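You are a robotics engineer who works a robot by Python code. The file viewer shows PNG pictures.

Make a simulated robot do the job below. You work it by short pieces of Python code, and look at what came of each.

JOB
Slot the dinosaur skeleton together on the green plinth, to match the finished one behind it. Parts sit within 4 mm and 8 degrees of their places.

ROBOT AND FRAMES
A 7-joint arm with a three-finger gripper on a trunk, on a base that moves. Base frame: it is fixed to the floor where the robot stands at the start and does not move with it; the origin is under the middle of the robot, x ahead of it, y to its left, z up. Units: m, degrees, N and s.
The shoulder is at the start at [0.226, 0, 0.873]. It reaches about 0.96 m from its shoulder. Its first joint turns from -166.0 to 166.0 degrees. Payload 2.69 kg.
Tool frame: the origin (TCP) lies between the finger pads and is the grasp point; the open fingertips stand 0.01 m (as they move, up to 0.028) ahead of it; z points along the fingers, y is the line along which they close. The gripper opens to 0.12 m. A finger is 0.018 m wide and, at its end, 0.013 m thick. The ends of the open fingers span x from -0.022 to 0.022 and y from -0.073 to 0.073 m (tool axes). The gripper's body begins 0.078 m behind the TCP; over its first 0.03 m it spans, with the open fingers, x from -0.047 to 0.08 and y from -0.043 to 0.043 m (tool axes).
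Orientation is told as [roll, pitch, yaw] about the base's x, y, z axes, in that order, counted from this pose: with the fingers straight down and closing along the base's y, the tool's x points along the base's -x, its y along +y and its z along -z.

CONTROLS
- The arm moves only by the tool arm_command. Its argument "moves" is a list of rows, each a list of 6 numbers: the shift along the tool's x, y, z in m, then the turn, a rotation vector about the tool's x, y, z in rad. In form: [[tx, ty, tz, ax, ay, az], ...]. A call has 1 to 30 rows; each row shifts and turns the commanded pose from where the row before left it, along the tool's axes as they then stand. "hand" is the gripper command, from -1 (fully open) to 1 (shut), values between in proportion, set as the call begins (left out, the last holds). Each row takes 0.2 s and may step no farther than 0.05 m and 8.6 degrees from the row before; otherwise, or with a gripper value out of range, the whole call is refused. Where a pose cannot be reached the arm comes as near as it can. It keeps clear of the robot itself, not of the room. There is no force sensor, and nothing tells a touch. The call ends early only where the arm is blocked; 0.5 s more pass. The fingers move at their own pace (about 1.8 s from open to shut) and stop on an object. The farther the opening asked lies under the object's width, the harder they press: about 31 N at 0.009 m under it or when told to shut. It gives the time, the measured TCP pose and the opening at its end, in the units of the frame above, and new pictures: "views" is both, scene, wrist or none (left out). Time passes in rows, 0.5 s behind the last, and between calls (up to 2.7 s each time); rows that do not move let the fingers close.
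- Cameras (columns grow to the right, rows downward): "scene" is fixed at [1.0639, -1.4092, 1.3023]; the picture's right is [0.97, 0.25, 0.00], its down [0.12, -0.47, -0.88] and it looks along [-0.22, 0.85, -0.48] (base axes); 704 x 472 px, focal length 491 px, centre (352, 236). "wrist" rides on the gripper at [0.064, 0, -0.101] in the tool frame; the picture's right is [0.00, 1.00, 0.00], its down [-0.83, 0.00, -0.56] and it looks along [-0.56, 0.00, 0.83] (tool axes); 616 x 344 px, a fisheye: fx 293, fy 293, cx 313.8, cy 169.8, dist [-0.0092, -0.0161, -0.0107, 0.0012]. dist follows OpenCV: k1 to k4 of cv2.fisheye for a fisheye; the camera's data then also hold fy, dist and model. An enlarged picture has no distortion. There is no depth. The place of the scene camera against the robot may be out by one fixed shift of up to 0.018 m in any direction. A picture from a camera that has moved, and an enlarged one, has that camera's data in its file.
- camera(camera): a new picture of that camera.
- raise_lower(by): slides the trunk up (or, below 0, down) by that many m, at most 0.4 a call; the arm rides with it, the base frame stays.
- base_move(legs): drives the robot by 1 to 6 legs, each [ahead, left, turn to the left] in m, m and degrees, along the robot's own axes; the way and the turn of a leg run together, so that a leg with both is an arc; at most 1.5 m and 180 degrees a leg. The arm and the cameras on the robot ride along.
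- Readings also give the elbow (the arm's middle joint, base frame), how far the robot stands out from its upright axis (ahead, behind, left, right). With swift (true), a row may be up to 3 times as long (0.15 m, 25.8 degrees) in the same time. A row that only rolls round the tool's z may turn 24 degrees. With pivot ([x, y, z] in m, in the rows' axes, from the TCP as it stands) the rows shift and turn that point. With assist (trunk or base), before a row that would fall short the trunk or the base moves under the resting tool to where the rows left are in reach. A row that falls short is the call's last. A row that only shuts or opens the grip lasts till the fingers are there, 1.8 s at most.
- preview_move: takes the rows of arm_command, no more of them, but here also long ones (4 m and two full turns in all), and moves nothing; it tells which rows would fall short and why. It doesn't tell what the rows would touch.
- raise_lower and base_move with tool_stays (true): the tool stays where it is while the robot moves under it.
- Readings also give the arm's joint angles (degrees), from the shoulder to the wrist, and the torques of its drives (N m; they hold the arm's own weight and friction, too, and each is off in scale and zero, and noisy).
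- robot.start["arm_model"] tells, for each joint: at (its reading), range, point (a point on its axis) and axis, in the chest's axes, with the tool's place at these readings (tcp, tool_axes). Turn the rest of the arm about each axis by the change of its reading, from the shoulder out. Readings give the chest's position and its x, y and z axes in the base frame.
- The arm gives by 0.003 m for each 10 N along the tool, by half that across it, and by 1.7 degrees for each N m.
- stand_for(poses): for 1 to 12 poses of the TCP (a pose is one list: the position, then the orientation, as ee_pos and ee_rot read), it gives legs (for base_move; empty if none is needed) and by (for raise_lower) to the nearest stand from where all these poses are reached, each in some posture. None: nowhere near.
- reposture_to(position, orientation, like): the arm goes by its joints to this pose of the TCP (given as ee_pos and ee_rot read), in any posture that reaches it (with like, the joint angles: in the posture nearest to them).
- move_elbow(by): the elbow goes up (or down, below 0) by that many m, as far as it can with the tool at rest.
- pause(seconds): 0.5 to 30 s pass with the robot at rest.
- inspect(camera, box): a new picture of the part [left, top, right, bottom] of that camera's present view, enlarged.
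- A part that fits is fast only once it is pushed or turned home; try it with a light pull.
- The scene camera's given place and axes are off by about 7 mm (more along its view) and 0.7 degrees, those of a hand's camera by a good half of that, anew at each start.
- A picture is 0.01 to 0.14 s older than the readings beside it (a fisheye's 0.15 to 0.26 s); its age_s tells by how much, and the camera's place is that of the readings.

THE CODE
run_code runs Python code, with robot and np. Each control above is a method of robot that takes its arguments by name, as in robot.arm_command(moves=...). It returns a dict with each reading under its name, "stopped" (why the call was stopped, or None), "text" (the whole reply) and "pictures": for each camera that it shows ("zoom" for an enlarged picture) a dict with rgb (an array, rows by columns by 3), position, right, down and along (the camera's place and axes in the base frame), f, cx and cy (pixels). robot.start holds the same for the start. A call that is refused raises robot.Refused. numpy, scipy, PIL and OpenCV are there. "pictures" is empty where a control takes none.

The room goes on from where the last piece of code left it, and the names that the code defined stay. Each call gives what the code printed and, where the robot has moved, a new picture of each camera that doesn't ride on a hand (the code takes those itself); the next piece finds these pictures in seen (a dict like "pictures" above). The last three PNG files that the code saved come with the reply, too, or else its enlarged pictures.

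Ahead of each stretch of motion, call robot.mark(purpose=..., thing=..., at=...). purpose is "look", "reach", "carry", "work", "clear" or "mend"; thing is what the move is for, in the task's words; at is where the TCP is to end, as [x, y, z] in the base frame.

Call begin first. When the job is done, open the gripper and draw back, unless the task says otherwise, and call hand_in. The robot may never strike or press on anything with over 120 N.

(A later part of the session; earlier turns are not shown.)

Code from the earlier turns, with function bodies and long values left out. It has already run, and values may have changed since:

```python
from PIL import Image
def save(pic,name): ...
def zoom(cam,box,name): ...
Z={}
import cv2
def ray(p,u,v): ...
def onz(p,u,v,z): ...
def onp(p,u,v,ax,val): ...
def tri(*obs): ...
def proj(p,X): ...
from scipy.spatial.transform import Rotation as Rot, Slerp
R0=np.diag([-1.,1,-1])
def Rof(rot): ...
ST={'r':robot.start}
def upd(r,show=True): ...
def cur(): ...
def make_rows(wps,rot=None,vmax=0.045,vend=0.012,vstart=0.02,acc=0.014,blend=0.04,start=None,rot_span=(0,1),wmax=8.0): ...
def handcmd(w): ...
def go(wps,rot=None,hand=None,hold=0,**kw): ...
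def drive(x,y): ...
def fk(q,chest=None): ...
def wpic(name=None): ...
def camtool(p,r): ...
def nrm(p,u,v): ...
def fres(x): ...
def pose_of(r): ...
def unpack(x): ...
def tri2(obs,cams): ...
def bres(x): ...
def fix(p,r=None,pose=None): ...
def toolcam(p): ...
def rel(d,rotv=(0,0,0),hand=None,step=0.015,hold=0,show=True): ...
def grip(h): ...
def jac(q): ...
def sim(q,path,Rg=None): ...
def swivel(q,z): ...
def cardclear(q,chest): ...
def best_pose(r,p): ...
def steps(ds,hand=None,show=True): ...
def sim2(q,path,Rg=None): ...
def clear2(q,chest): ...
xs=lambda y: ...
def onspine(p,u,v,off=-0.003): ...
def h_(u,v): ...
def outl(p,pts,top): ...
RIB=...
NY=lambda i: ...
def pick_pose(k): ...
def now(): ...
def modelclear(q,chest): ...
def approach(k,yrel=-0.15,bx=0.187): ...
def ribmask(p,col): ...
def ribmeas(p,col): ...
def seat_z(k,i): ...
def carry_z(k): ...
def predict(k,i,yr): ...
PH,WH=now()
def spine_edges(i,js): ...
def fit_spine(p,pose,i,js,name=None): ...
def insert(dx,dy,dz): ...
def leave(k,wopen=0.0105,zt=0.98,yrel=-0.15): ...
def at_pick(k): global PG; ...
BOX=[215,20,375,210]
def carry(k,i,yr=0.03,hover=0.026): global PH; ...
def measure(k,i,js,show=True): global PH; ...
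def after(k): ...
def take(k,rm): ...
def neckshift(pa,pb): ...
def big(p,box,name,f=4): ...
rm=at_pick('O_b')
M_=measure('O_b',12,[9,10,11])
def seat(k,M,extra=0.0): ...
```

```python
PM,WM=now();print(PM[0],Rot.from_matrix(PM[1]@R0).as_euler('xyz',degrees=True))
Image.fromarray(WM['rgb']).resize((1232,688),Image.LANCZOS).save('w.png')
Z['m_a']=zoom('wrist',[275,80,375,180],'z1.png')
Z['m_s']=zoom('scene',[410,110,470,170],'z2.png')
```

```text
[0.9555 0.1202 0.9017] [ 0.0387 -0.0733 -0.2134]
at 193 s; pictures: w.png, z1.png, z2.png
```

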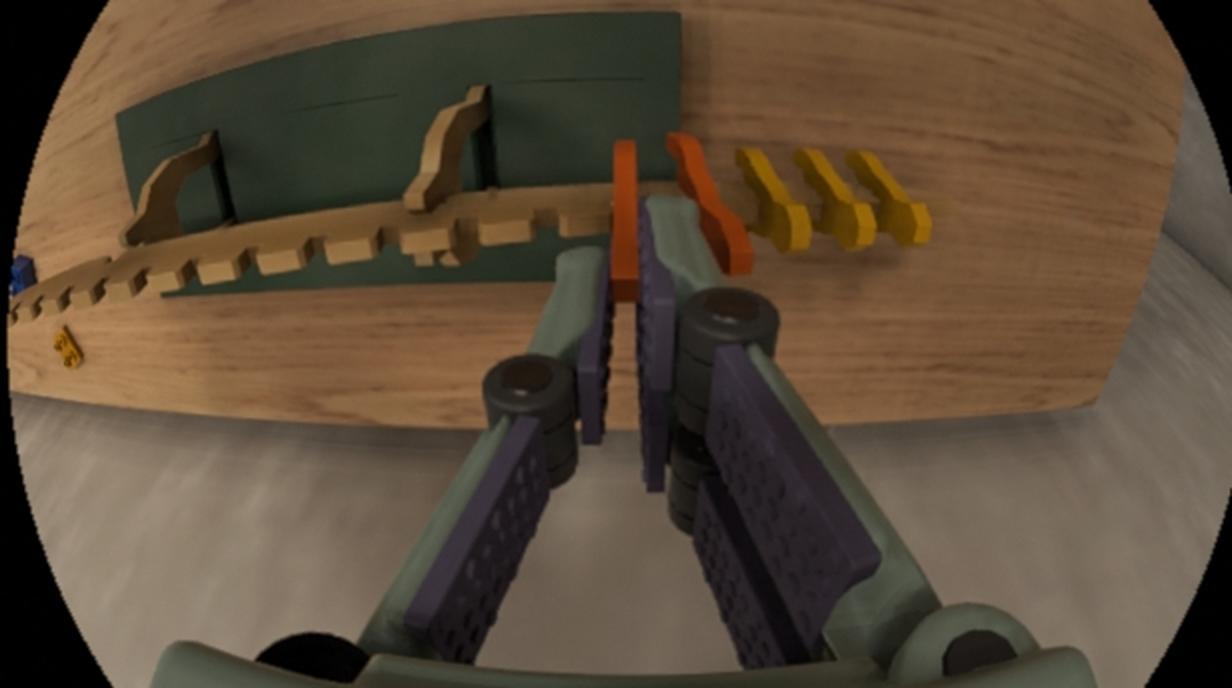

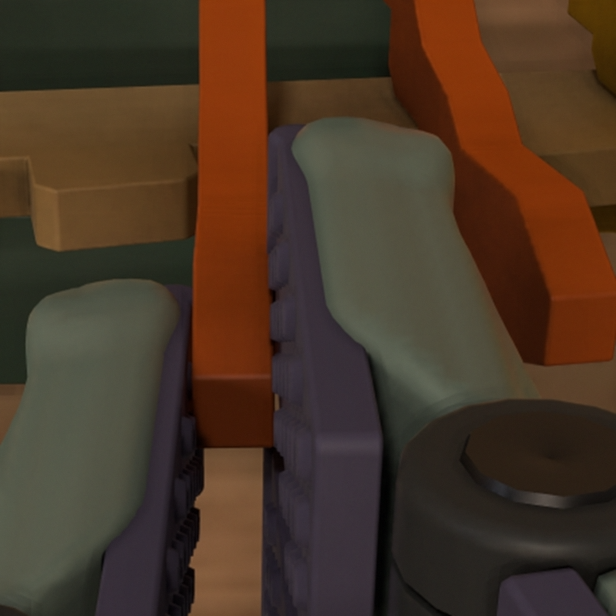

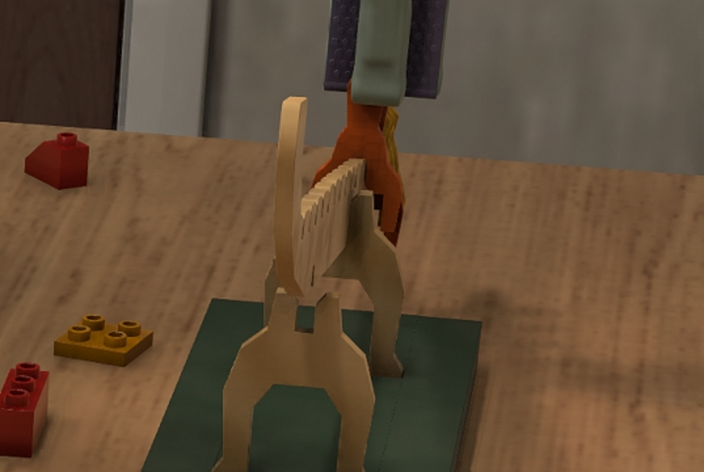

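```python
w=fix(Z['q'],pose=PM);wh=fix(Z['p'],pose=PH)
print('plinth corner line now',onz(w,456,94,0.78),onz(w,160,97,0.78),' at hover',onz(wh,444,90,0.78),onz(wh,182,93,0.78))
for xf in (0.9445,0.9455,0.9465):
    print(xf,[onp(w,*uv,0,xf)[1:] for uv in [(28,318),(118,313),(153,311),(239,304),(271,302)]])
print('hover',[onp(wh,*uv,0,0.9458)[1:] for uv in [(72,279),(150,278),(177,278),(251,277),(277,277)]])
print('prong now',onz(w,47,288,0.853),' hover',onz(wh,107,253,0.853))
rm=ribmeas(Z['q'],'O');print(PM[0]+PM[1]@rm['tip'],PM[0]+PM[1]@rm['top'])
hs=fix(Z['qs']);hp=fix(Z['ps'])
print('neck top front',onp(hp,284,323,1,-0.174),'now',onp(hs,288,228,1,-0.160))
```

```text
plinth corner line now [0.9189 0.1399 0.78  ] [0.9195 0.0686 0.78  ]  at hover [0.9181 0.1394 0.78  ] [0.9188 0.0685 0.78  ]
0.9445 [array([0.0588, 0.8596]), array([0.0742, 0.8571]), array([0.0803, 0.8561]), array([0.0955, 0.8525]), array([0.1013, 0.8515])]
0.9455 [array([0.0577, 0.857 ]), array([0.0734, 0.8545]), array([0.0796, 0.8535]), array([0.095 , 0.8498]), array([0.1009, 0.8488])]
0.9465 [array([0.0566, 0.8545]), array([0.0725, 0.8519]), array([0.0789, 0.8509]), array([0.0946, 0.8471]), array([0.1006, 0.8461])]
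hover [array([0.0556, 0.8524]), array([0.0724, 0.8517]), array([0.0782, 0.8517]), array([0.0942, 0.8509]), array([0.0998, 0.8509])]
prong now [0.9413 0.0607 0.853 ]  hover [0.94   0.0644 0.853 ]
[0.9337 0.1196 0.8199] [0.9538 0.1201 0.888 ]
neck top front [ 0.9516 -0.174   0.9079] now [ 0.9486 -0.16    0.9447]
at 193 s; pictures: none, as the robot has not moved
```

```python
robot.mark(purpose='mend',thing='spine',at=[0.955,0.1195,0.908])
steps([[-0.0001,-0.0002,0.0012]]*4+[[0,0,0]]*2)
PM,WM=now();print(PM[0])
Z['q']=zoom('wrist',BOX,'z1.png')
Z['m_s']=zoom('scene',[410,110,470,170],'z2.png')
```

```text
t 194.1 pos [0.9552, 0.1192, 0.9065] rot [-0.1, 0.0, -0.3] w 0.0061 elbow [0.6918, -0.1278, 1.1018] base [0.1875, 0.093, 0.5] chest z 1.0264 
  q [44.2, 102.1, -84.8, 91.8, -77.7, 94.7, -131.2] tau [0.55, 19.54, 10.23, -2.41, -0.1, 0.14, -0.15] stopped None
[0.9552 0.1192 0.9063]
at 194 s; pictures: scene, z1.png, z2.png
```

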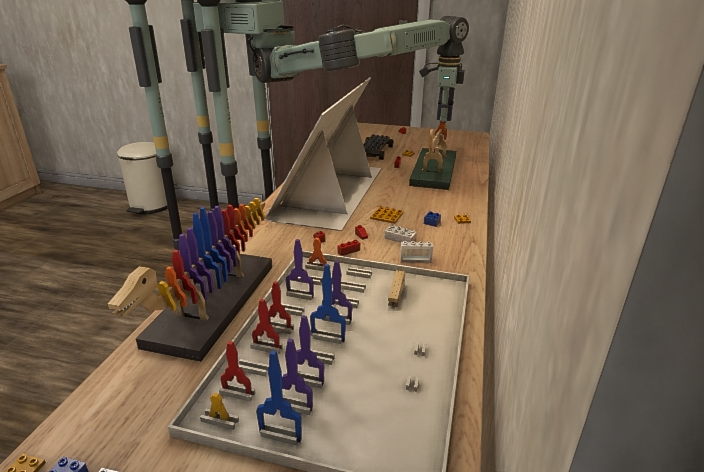

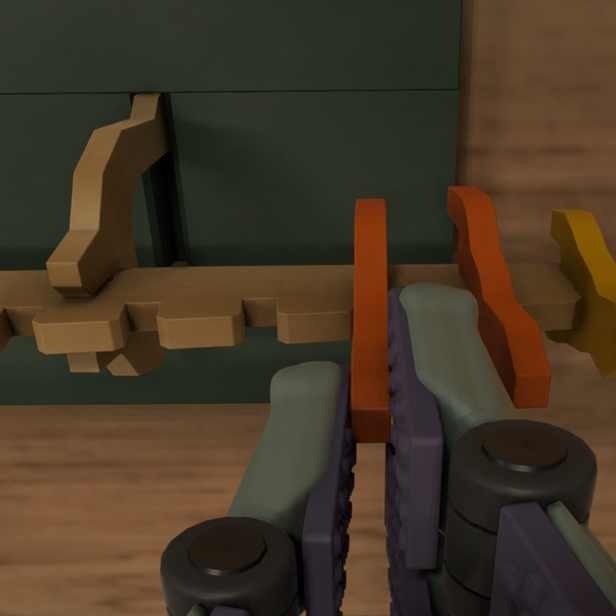

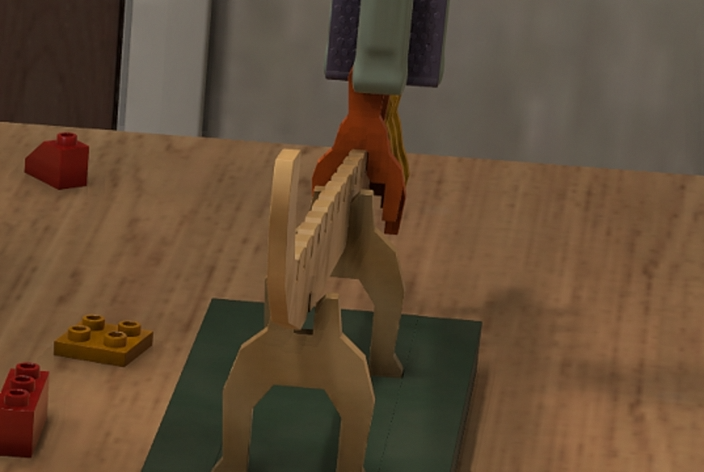

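```python
steps([[0,0,0.001]]*4+[[0,0,0]]*2)
PM,WM=now();print(PM[0])
Z['q']=zoom('wrist',BOX,'z1.png')
Z['m_s']=zoom('scene',[410,110,470,170],'z2.png')
```

```text
t 195.4 pos [0.9554, 0.1187, 0.9095] rot [-0.1, 0.0, -0.3] w 0.0061 elbow [0.6894, -0.128, 1.1063] base [0.1875, 0.093, 0.5] chest z 1.0264 
  q [44.3, 102.3, -84.5, 91.8, -77.5, 95.0, -131.2] tau [0.53, 19.39, 10.12, -2.61, -0.06, 0.09, -0.14] stopped None
[0.9547 0.119  0.9097]
at 195 s; pictures: scene, z1.png, z2.png
```

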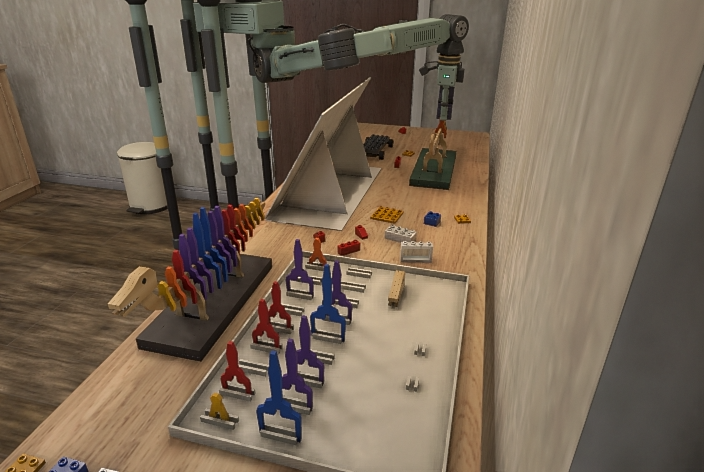

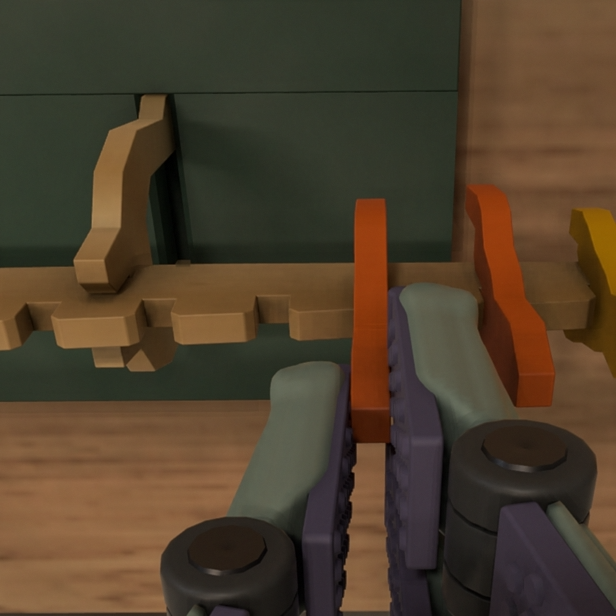

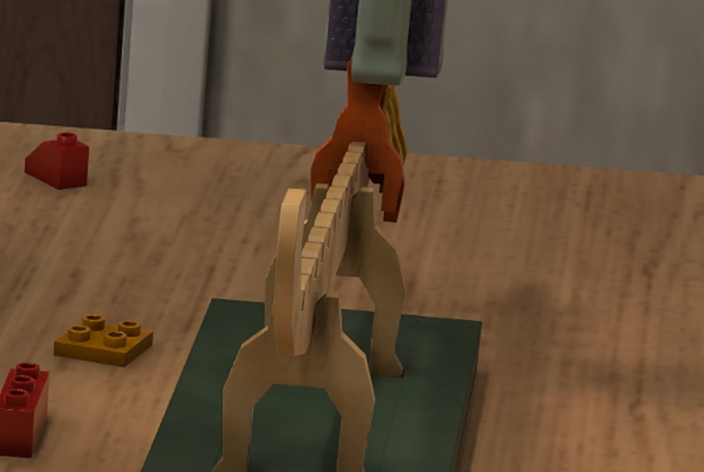

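```python
w=fix(Z['q'],pose=PM)
print('plinth',onz(w,457,91,0.78),onz(w,174,93,0.78))
for xf in (0.9455,0.9465):
    print(xf,[onp(w,*uv,0,xf)[1:] for uv in [(27,303),(58,302),(142,299),(175,298),(256,296),(289,294)]])
print('prong now',onz(w,91,274,0.853))
rm=ribmeas(Z['q'],'O');print(PM[0]+PM[1]@rm['tip'],PM[0]+PM[1]@rm['top'])
Z['m_a']=zoom('wrist',[275,80,375,180],'z1.png')
Z['m_b']=zoom('wrist',[20,50,170,170],'z2.png')
```

```text
plinth [0.9183 0.1395 0.78  ] [0.9187 0.0689 0.78  ]
0.9455 [array([0.0524, 0.8549]), array([0.0582, 0.8543]), array([0.074 , 0.8527]), array([0.0804, 0.8521]), array([0.096 , 0.8509]), array([0.1024, 0.8498])]
0.9465 [array([0.0512, 0.8522]), array([0.0571, 0.8516]), array([0.0732, 0.8499]), array([0.0797, 0.8493]), array([0.0956, 0.8482]), array([0.1021, 0.847 ])]
prong now [0.9404 0.0651 0.853 ]
[0.9327 0.1183 0.828 ] [0.9527 0.1188 0.896 ]
at 195 s; pictures: z1.png, z2.png
```

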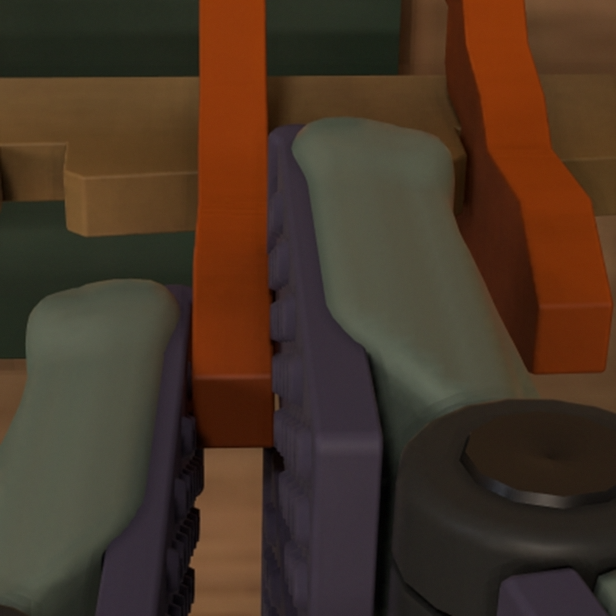

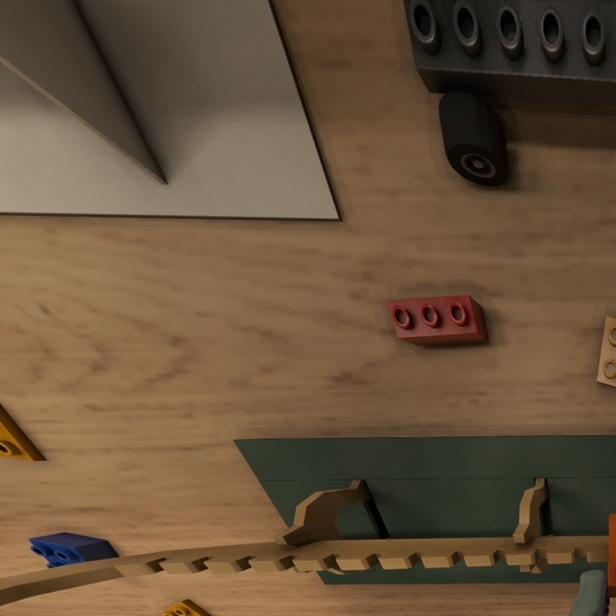

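```python
steps([[0,0.0003,0.0015]]*4+[[0,0,0]]*3)
M_=measure('O_b',12,[9,10,11])
Z['m_s']=zoom('scene',[410,110,470,170],'z3.png')
print(neckshift(Z['c1'],Z['ps']))
```

```text
t 196.9 pos [0.9543, 0.1205, 0.9168] rot [-0.1, 0.0, -0.3] w 0.0061 elbow [0.6919, -0.1261, 1.1106] base [0.1875, 0.093, 0.5] chest z 1.0264 
  q [44.2, 102.8, -84.0, 91.5, -77.0, 95.5, -131.2] tau [0.39, 19.59, 10.14, -2.66, -0.06, 0.14, -0.13] stopped None
spine fit [-0.0002 -0.0005  0.    ] 6.16 rib [ 0.0219 -0.0008  0.0817] [ 0.002  -0.0001  0.0137] rot [-0.0118 -0.0526 -0.2074]
=> dx,dy,dz [0.0007 0.0003 0.0145]
(0, 0, 0.98)
at 197 s; pictures: scene, z1.png, z2.png, z3.png
```

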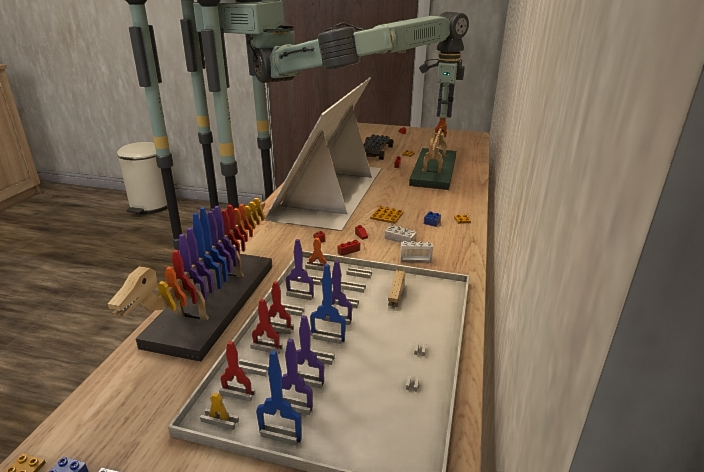

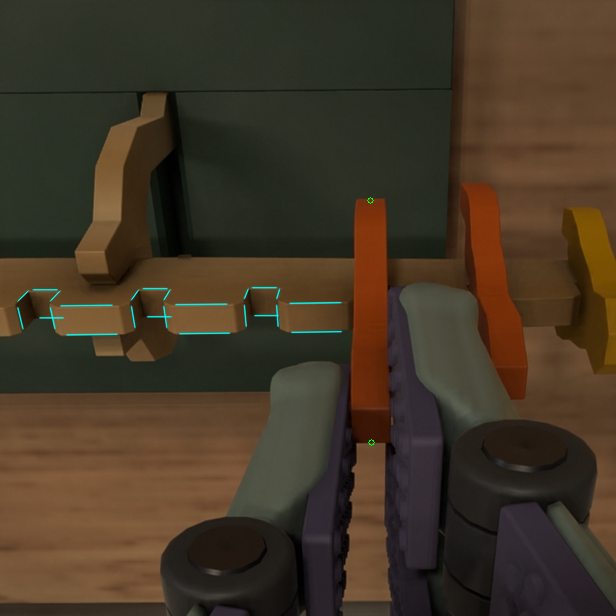

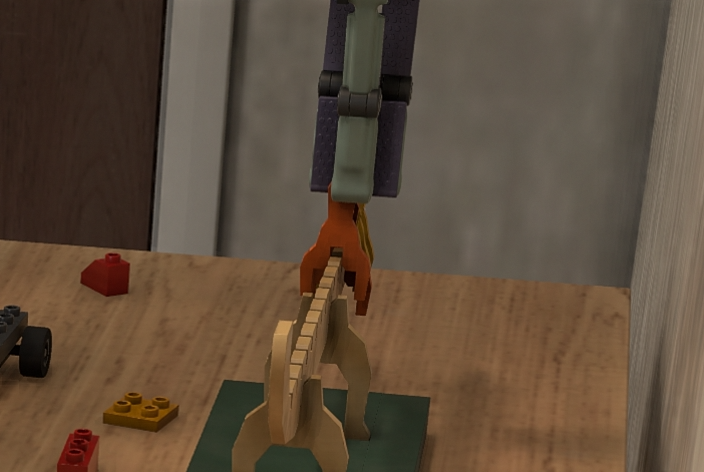

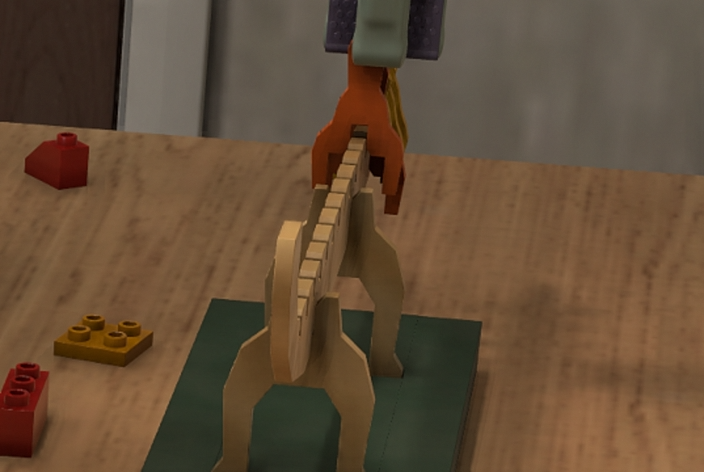

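```python
Z['m_a']=zoom('wrist',[305,70,405,170],'z1.png')
tc=toolcam(Z['p']);w=fix(Z['p'],pose=PH)
print('finger outer',onp(tc,478,305,0,0.021))
print('nbr top right edge',[onz(w,*uv,0.8878) for uv in [(525,367),(525,396)]],'near leg',[onz(w,*uv,0.8198) for uv in [(461,185),(491,184)]],PH[0])
```

```text
finger outer [0.021  0.016  0.0222]
nbr top right edge [array([0.9464, 0.1454, 0.8878]), array([0.9517, 0.1459, 0.8878])] near leg [array([0.9327, 0.1395, 0.8198]), array([0.9325, 0.1463, 0.8198])] [0.954  0.1199 0.9168]
at 197 s; pictures: z1.png
```

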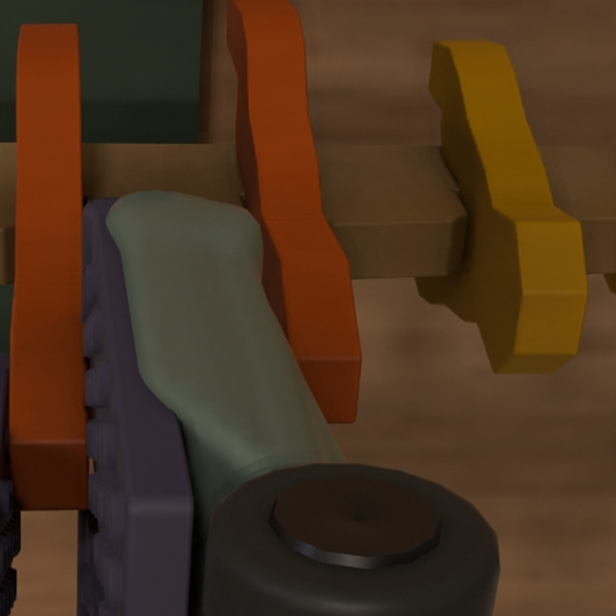

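```python
robot.mark(purpose='carry',thing='orange rib',at=[0.9545,0.1204,0.902])
def neck():
    p=robot.inspect(camera='scene',box=[385,85,502,163])['pictures']['zoom'];Z['qs']=p;return neckshift(Z['c1'],p)
steps([[0.0003,0.0005,-0.002],[0,0,-0.002],[0,0,-0.002],[0,0,-0.0015],[0,0,-0.001],[0,0,0]]);n_=neck();print(n_)
if abs(n_[1])<=1 and n_[2]>0.8:
    steps([[0,0,-0.002],[0,0,-0.002],[0,0,-0.001],[0,0,0]]);print(neck())
save(Z['qs'],'z2.png');Z['q']=zoom('wrist',BOX,'z1.png')
```

```text
t 198.3 pos [0.9547, 0.12, 0.9083] rot [-0.1, 0.0, -0.3] w 0.0061 elbow [0.6928, -0.1297, 1.107] base [0.1875, 0.093, 0.5] chest z 1.0264 
  q [44.1, 102.2, -84.7, 91.8, -77.6, 94.8, -131.1] tau [0.7, 19.46, 10.03, -2.19, -0.13, 0.05, -0.11] stopped None
(0, 0, 0.97)
t 199.4 pos [0.9548, 0.1191, 0.9034] rot [-0.1, 0.0, -0.3] w 0.0061 elbow [0.6919, -0.1295, 1.1029] base [0.1875, 0.093, 0.5] chest z 1.0264 
  q [44.2, 101.8, -85.0, 92.1, -78.0, 94.4, -131.0] tau [0.82, 19.5, 10.26, -2.31, -0.13, 0.06, -0.11] stopped None
(0, 0, 0.96)
at 199 s; pictures: scene, z2.png, z1.png
```

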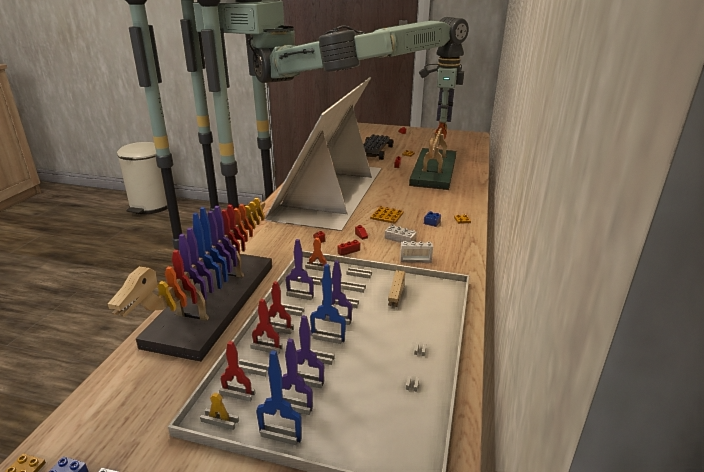

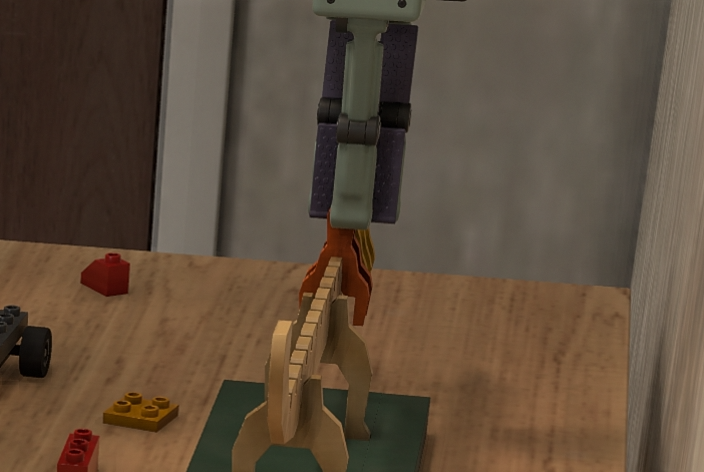

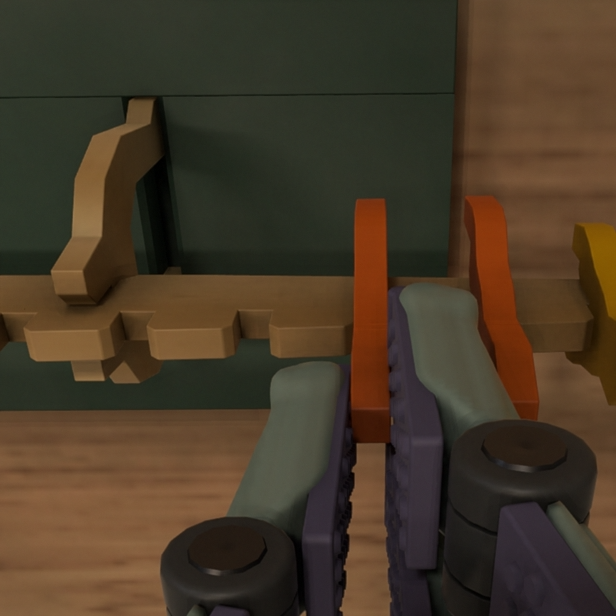

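```python
leave('O_b',wopen=0.0100)
Z['c1']=zoom('scene',[385,85,502,163],'z2.png')
approach('Y_a');rm=at_pick('Y_a')
```

```text
t 201.9 pos [0.9207, -0.056, 0.9794] rot [0.3, -0.1, -0.3] w 0.0101 elbow [0.6001, -0.2022, 1.1246] base [0.1875, 0.093, 0.5] chest z 1.0264 
  q [63.6, 104.5, -76.4, 90.0, -74.9, 102.9, -149.8] tau [0.64, 19.4, 9.81, -2.65, -0.15, 0.23, -0.18] stopped None
t 209.6 pos [0.9068, -1.0224, 0.98] rot [0.2, 0.1, -0.9] w 0.0101 elbow [0.5869, -1.1651, 1.1228] base [0.1775, -0.8682, -0.3] chest z 1.0255 
  q [63.6, 104.5, -76.5, 90.0, -74.9, 102.9, -149.7] tau [0.42, 19.43, 9.96, -2.6, 0.0, 0.18, -0.18] stopped None
model clearance [0.238 0.188] [  81.3317   92.6561  -85.5717  120.6523  -85.2804   92.2528 -140.0588]
t 212.0 pos [0.7905, -1.015, 0.828] rot [0.2, 0.1, -0.9] w 0.0228 elbow [0.4884, -1.2178, 1.0424] base [0.1774, -0.8682, -0.3] chest z 1.0256 
  q [80.9, 92.3, -85.6, 120.9, -85.6, 92.4, -139.4] tau [0.87, 15.13, 9.61, -1.06, -0.11, 0.03, -0.11] stopped None
[-0.0008 -0.0004 -0.0005] {'tip': array([0.0177, 0.0001, 0.0637]), 'top': array([0.0027, 0.0006, 0.0157]), 'v': (np.int64(177), np.int64(390)), 'u': (array([283.8889, 324.3333]), array([285.4444, 326.    ]))}
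at 212 s; pictures: scene, z2.png, z1.png
```

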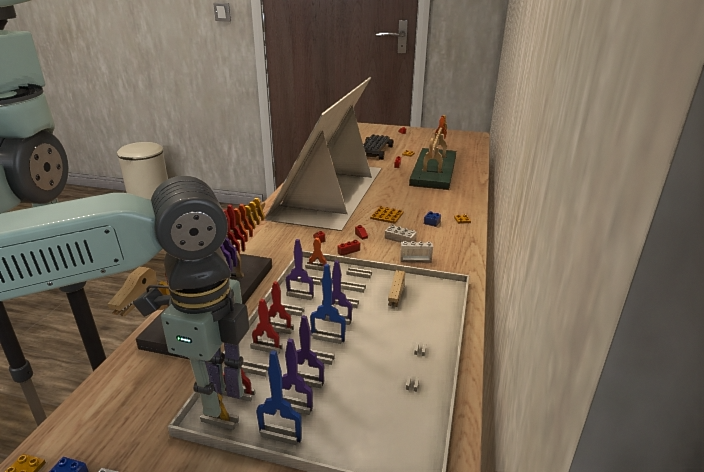

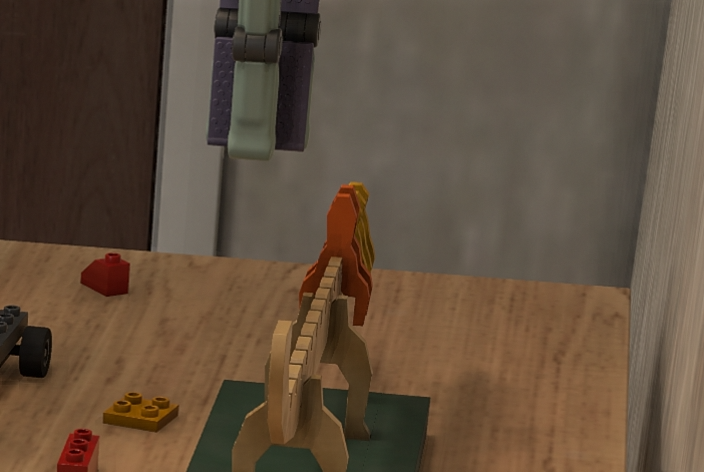

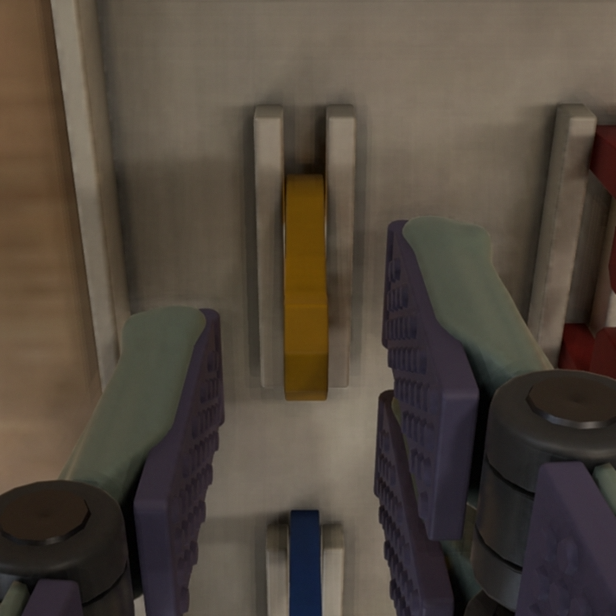

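```python
steps([[0.0005,0.0003,0.0025],[0,0,0]],hand=1)
RIB['Y']['dep']=0.0093
assert 0.004<ST['r']['grip_width']<0.008,ST['r']['grip_width']
DS=np.array([0.0003,-0.0008,0])
BOX=[215,20,455,210]
carry('Y_a',1,hover=0.028);M_=measure('Y_a',1,[2,3,4])
```

```text
t 212.7 pos [0.7893, -1.0143, 0.8294] rot [0.2, 0.1, -0.9] w 0.0062 elbow [0.4918, -1.2175, 1.0423] base [0.1774, -0.8682, -0.3] chest z 1.0256 
  q [80.8, 92.5, -85.4, 120.8, -85.3, 92.5, -139.4] tau [0.28, 16.12, 10.17, -1.38, 0.0, 0.17, -0.12] stopped None
t 215.6 pos [0.9449, -0.8355, 0.99] rot [-0.4, 0.0, 0.2] w 0.0062 elbow [0.6757, -1.0699, 1.1554] base [0.1774, -0.8682, -0.3] chest z 1.0252 
  q [41.4, 109.9, -81.7, 85.2, -70.8, 99.7, -133.9] tau [0.71, 18.81, 10.28, -3.06, -0.14, 0.04, -0.13] stopped None
t 221.7 pos [0.9572, -0.124, 0.9892] rot [-0.4, 0.0, 0.3] w 0.0062 elbow [0.6885, -0.3576, 1.155] base [0.1907, -0.1561, -0.5] chest z 1.0263 
  q [41.5, 109.8, -81.7, 85.2, -70.8, 99.7, -134.0] tau [0.52, 19.7, 9.62, -3.23, -0.1, 0.15, -0.11] stopped None
in hand {'tip': array([ 0.0184, -0.0005,  0.0664]), 'top': array([ 0.0018, -0.0002,  0.0184]), 'v': (np.int64(264), np.int64(406)), 'u': (array([231.7778, 255.    ]), array([231.    , 255.4444]))}
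card clearance [0.107 0.107 0.091]
t 223.2 pos [0.9559, -0.1227, 0.9286] rot [0.2, 0.4, 0.3] w 0.0062 elbow [0.6894, -0.3674, 1.1235] base [0.1907, -0.1559, -0.5] chest z 1.0263 
  q [42.7, 105.3, -85.0, 89.8, -74.3, 94.9, -132.3] tau [0.42, 20.18, 10.33, -2.7, -0.02, 0.17, -0.14] stopped None
spine fit [0.0005 0.0015 0.    ] 6.01 rib [ 0.0184 -0.0005  0.0664] [ 0.0013 -0.0002  0.0184] rot [0.163  0.2898 0.3346]
=> dx,dy,dz [-0.0005  0.0013  0.0274]
at 223 s; pictures: scene, z1.png, z2.png
```

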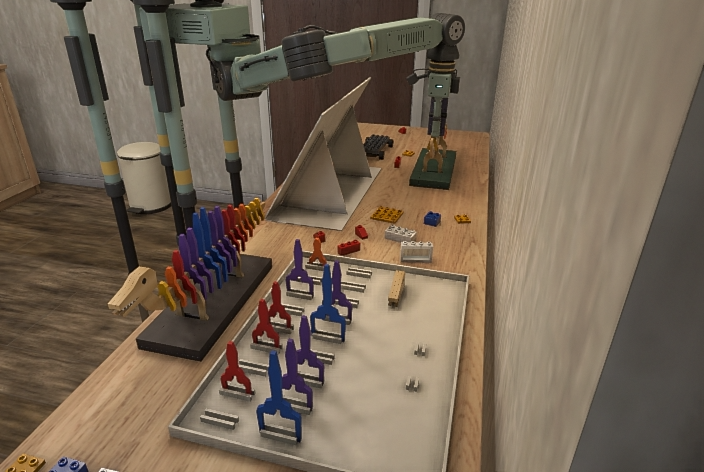

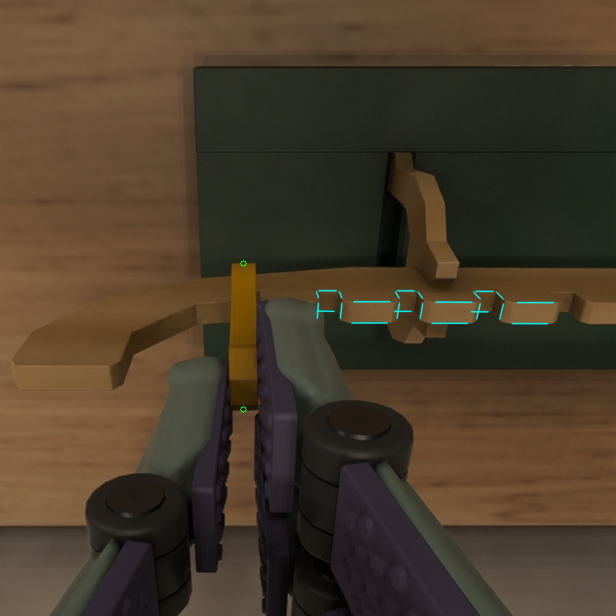

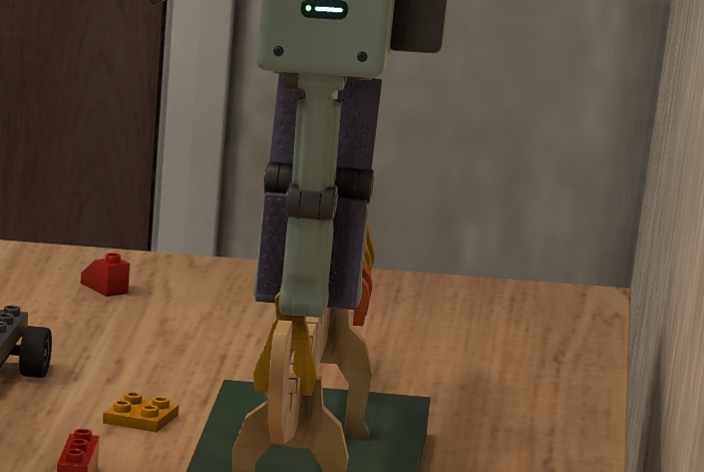

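```python
Z['k1']=zoom('scene',[412,128,452,158],'z2.png')
Z['k2']=zoom('wrist',[270,70,370,170],'z1.png')
hs=fix(Z['k1'])
tip=PH[0]+PH[1]@ribmeas(Z['p'],'Y')['tip'];print(tip)
print('pred rib legs',proj(hs,[tip+[0,-0.003,0],tip+[0.0258,-0.003,0]]))
print('pred neck top front',proj(hs,[[0.9495-0.003,-0.1735,0.904],[0.9495+0.003,-0.1735,0.904]]))
```

```text
[ 0.9371 -0.1239  0.8623]
pred rib legs [[279.9018 337.244 ]
 [431.7924 350.4719]]
pred neck top front [[322.2208 184.2366]
 [359.199  187.2907]]
at 223 s; pictures: z2.png, z1.png
```

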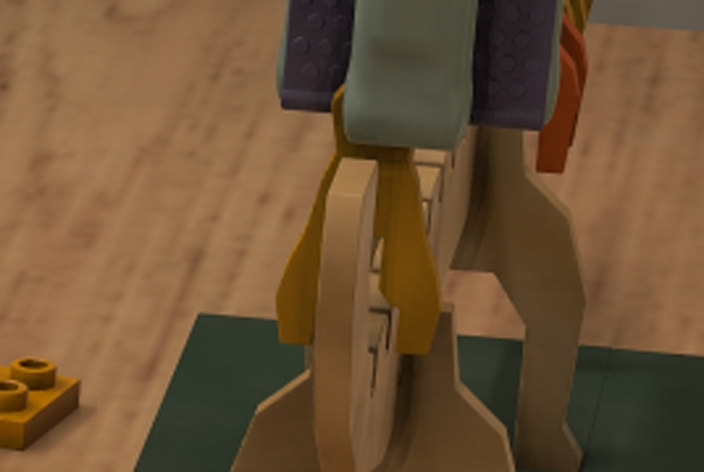

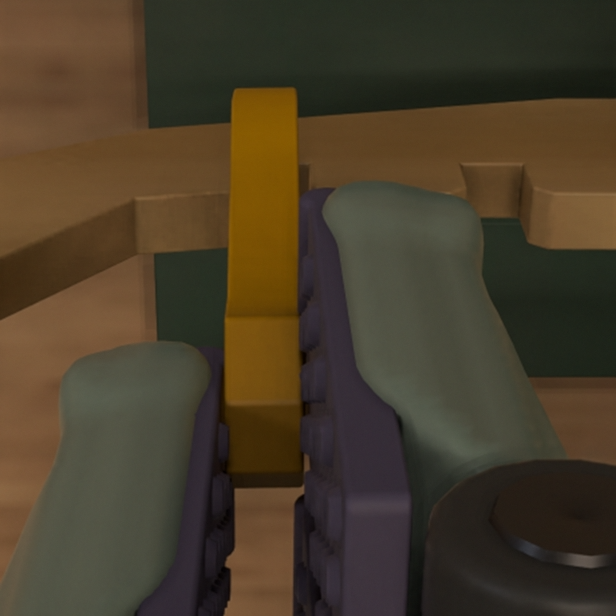

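```python
steps([[0,0.0008,-0.003],[0,0.0005,-0.004],[0,0,-0.004],[0,0,-0.002],[0,0,0],[0,0,0]])
BOX=[255,40,435,190]
M_=measure('Y_a',1,[2,3,4])
```

```text
t 224.5 pos [0.9542, -0.1227, 0.916] rot [0.1, 0.3, 0.3] w 0.0062 elbow [0.6936, -0.3698, 1.1209] base [0.1907, -0.156, -0.5] chest z 1.0263 
  q [42.8, 104.4, -85.9, 90.6, -75.2, 93.9, -131.8] tau [0.54, 19.25, 10.24, -2.6, -0.03, 0.12, -0.16] stopped None
spine fit [0.    0.001 0.   ] 5.53 rib [ 0.0185 -0.0006  0.0664] [ 0.002  -0.0001  0.0184] rot [0.1533 0.2378 0.3531]
=> dx,dy,dz [-0.0002  0.0003  0.0144]
at 225 s; pictures: scene, z1.png, z2.png
```

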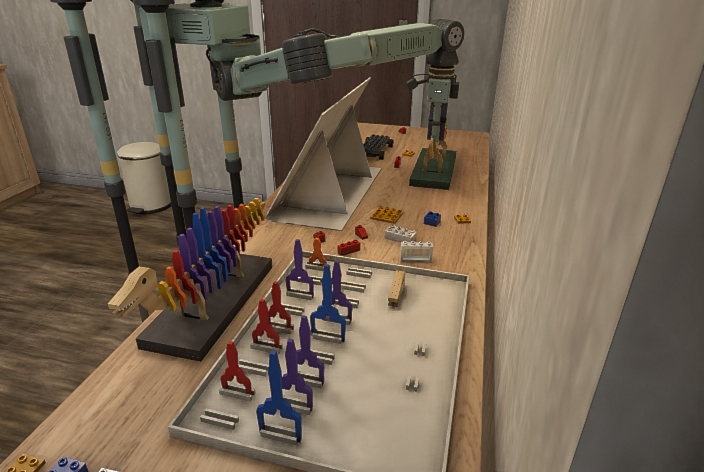

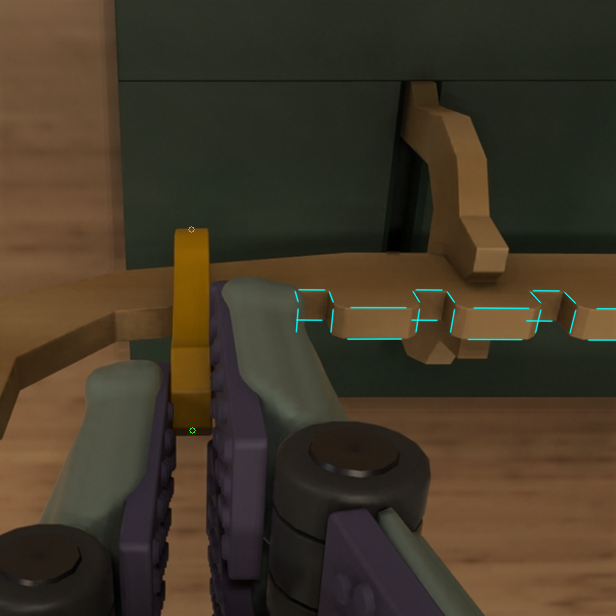

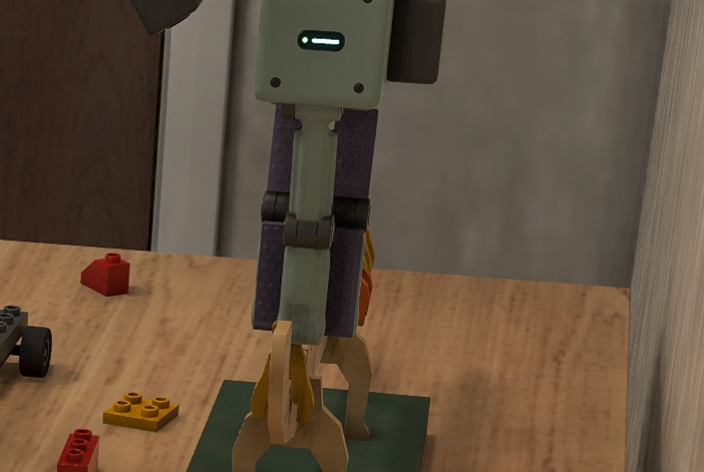

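```python
def final(M,gap=0.001):
    rest=M[2]-gap-0.004;n=int(np.ceil(rest/0.003))
    return steps([[M[0],M[1],-0.003]]+[[0,0,-rest/n]]*n+[[0,0,-0.001],[0,0,0],[0,0,0]])
def necktop(pa,pb):
    g=lambda p:cv2.cvtColor(np.asarray(p['rgb']).astype(np.uint8),cv2.COLOR_RGB2GRAY).astype(np.float32)
    A_,B_=g(pa),g(pb);T=A_[420:455,266:298];res=cv2.matchTemplate(B_[400:470,256:308],T,cv2.TM_CCOEFF_NORMED);_,mx,_,loc=cv2.minMaxLoc(res)
    return loc[0]-10,loc[1]-20,round(mx,2)
final((0,M_[1],M_[2]))
Z['q']=zoom('wrist',BOX,'z1.png');Z['qs']=zoom('scene',[385,85,502,163],'z2.png');print(ribmeas(Z['q'],'Y'),necktop(Z['c1'],Z['qs']))
```

```text
t 226.2 pos [0.9548, -0.1213, 0.9024] rot [0.2, 0.4, 0.3] w 0.0062 elbow [0.6933, -0.3706, 1.1105] base [0.1907, -0.156, -0.5] chest z 1.0263 
  q [42.8, 103.4, -86.8, 91.3, -76.2, 92.8, -131.5] tau [0.49, 19.78, 10.32, -2.5, -0.05, 0.12, -0.14] stopped None
{'tip': array([ 0.0185, -0.0006,  0.0664]), 'top': array([ 0.002 , -0.0001,  0.0184]), 'v': (np.int64(229), np.int64(429)), 'u': (array([174.4444, 208.    ]), array([172.8889, 210.2222]))} (-10, -1, 0.72)
at 226 s; pictures: scene, z1.png, z2.png
```

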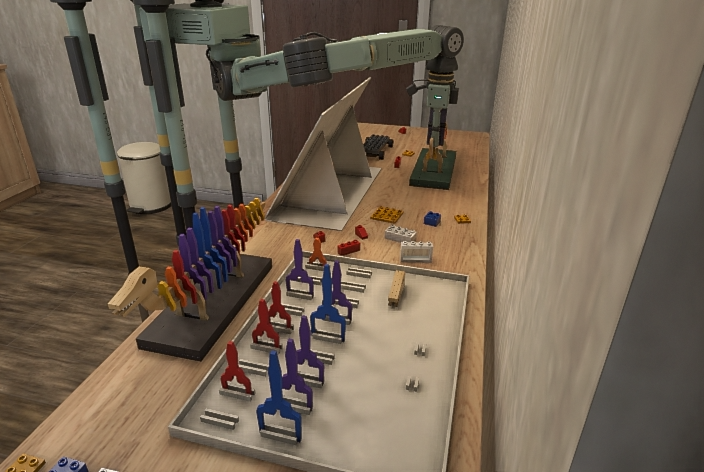

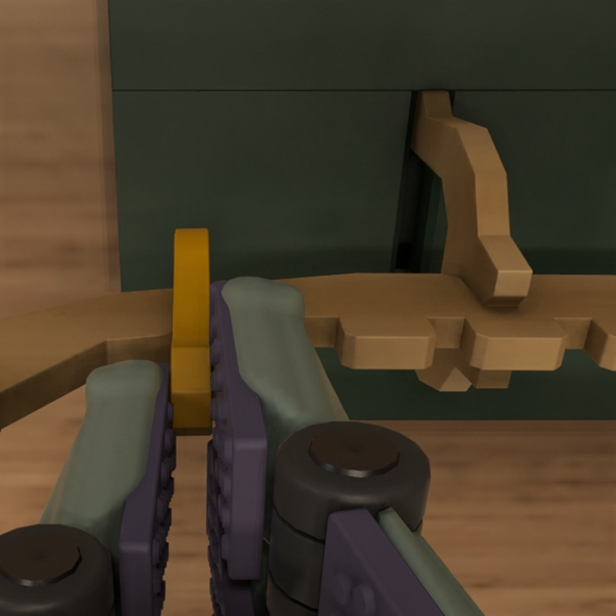

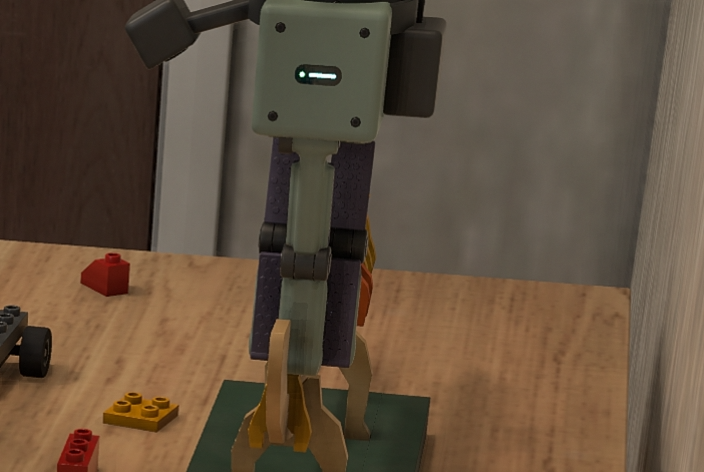

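```python
leave('Y_a',wopen=0.0096)
Z['c1']=zoom('scene',[385,85,502,163],'z2.png')
approach('O_a');rm=at_pick('O_a')
```

```text
t 228.7 pos [0.9185, -0.3061, 0.9798] rot [-0.2, -0.1, -0.7] w 0.0103 elbow [0.5961, -0.4471, 1.1322] base [0.1907, -0.1559, -0.5] chest z 1.0263 
  q [63.6, 106.2, -77.9, 90.3, -73.6, 101.5, -149.7] tau [1.18, 19.66, 10.21, -2.84, 0.0, 0.19, -0.18] stopped None
t 231.8 pos [0.919, -0.6158, 0.9809] rot [-0.3, -0.1, -0.1] w 0.0103 elbow [0.5962, -0.765, 1.1348] base [0.1891, -0.4712, 0.1] chest z 1.0272 
  q [63.5, 106.2, -77.9, 90.2, -73.6, 101.5, -149.6] tau [0.25, 19.42, 9.82, -2.79, -0.13, 0.16, -0.11] stopped None
model clearance [0.196 0.13 ] [  82.6919   95.6014  -84.8327  121.3331  -82.7165   91.45   -140.6954]
t 234.3 pos [0.7966, -0.6219, 0.8437] rot [0.0, 0.0, -0.5] w 0.0226 elbow [0.4933, -0.8224, 1.0603] base [0.1891, -0.4715, 0.1] chest z 1.0272 
  q [82.8, 95.1, -84.5, 121.2, -82.7, 92.2, -140.4] tau [0.83, 15.09, 9.75, -2.05, -0.04, 0.04, -0.21] stopped None
[ 0.0002  0.0001 -0.0005] {'tip': array([0.0206, 0.0001, 0.0817]), 'top': array([0.0026, 0.0004, 0.0137]), 'v': (np.int64(132), np.int64(398)), 'u': (array([287.6667, 322.3333]), array([284., 325.]))}
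at 234 s; pictures: scene, z2.png, z1.png
```

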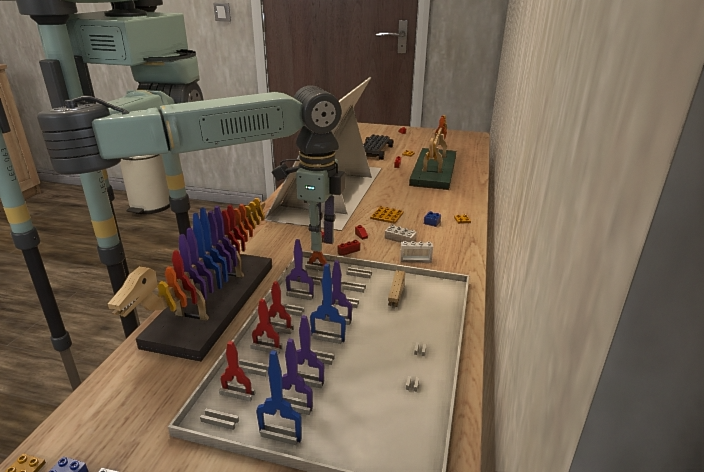

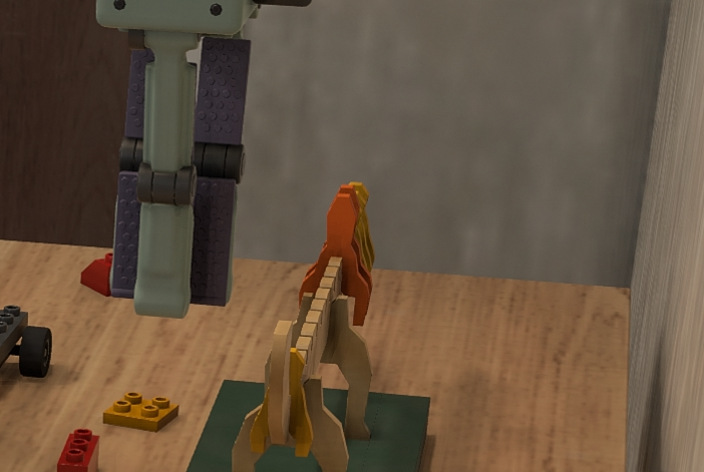

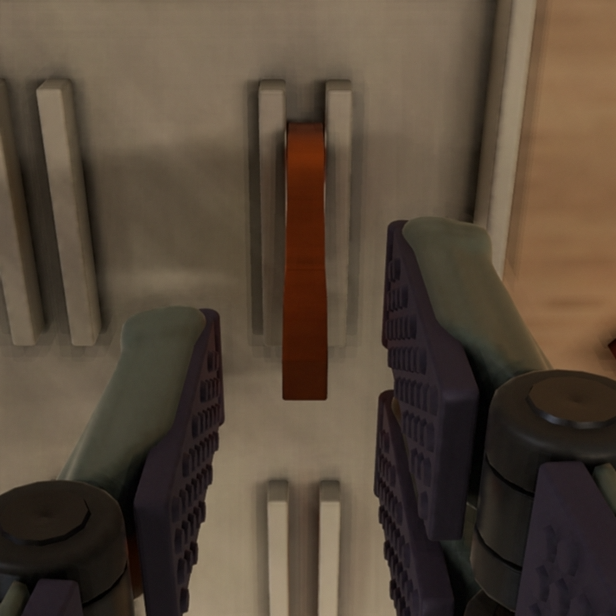

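```python
DS=np.array([0.0002,0.0008,0])
take('O_a',rm);carry('O_a',2,hover=0.024);M_=measure('O_a',2,[3,4,5])
```

```text
t 235.7 pos [0.7967, -0.6219, 0.8436] rot [0.0, 0.0, -0.5] w 0.006 elbow [0.4933, -0.8224, 1.0603] base [0.1891, -0.4715, 0.1] chest z 1.0272 
  q [82.8, 95.1, -84.5, 121.2, -82.7, 92.1, -140.4] tau [0.92, 15.1, 9.91, -2.07, -0.15, 0.23, -0.2] stopped None
t 238.6 pos [0.9564, -0.4424, 1.0047] rot [0.0, 0.0, -0.1] w 0.006 elbow [0.6876, -0.6712, 1.1588] base [0.1891, -0.4715, 0.1] chest z 1.0271 
  q [42.0, 110.8, -80.8, 83.5, -70.0, 100.9, -134.5] tau [0.86, 19.25, 9.81, -3.45, -0.12, 0.05, -0.12] stopped None
t 241.6 pos [0.9525, -0.1033, 1.0036] rot [0.0, 0.0, -0.1] w 0.006 elbow [0.6843, -0.3306, 1.1618] base [0.1839, -0.1332, 0.4] chest z 1.0277 
  q [42.1, 110.8, -80.7, 83.6, -70.0, 100.9, -134.5] tau [1.31, 19.61, 9.65, -3.21, -0.14, 0.03, -0.13] stopped None
in hand {'tip': array([ 0.0222, -0.0004,  0.0817]), 'top': array([ 0.0023, -0.0002,  0.0137]), 'v': (np.int64(188), np.int64(442)), 'u': (array([177.1111, 208.7778]), array([172.2222, 210.    ]))}
card clearance [0.111 0.111 0.095]
t 243.3 pos [0.9555, -0.1006, 0.9326] rot [0.1, 0.0, -0.1] w 0.006 elbow [0.6893, -0.3421, 1.1275] base [0.184, -0.1336, 0.4] chest z 1.027 
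  q [42.8, 105.4, -85.0, 88.7, -74.6, 95.1, -132.4] tau [0.07, 19.5, 10.16, -2.71, -0.12, 0.07, -0.11] stopped None
spine fit [0.0002 0.0016 0.    ] 6.23 rib [ 0.0222 -0.0005  0.0817] [ 0.0023 -0.0001  0.0137] rot [ 0.0994 -0.028  -0.0931]
=> dx,dy,dz [0.     0.0015 0.0241]
at 243 s; pictures: scene, z1.png, z2.png
```

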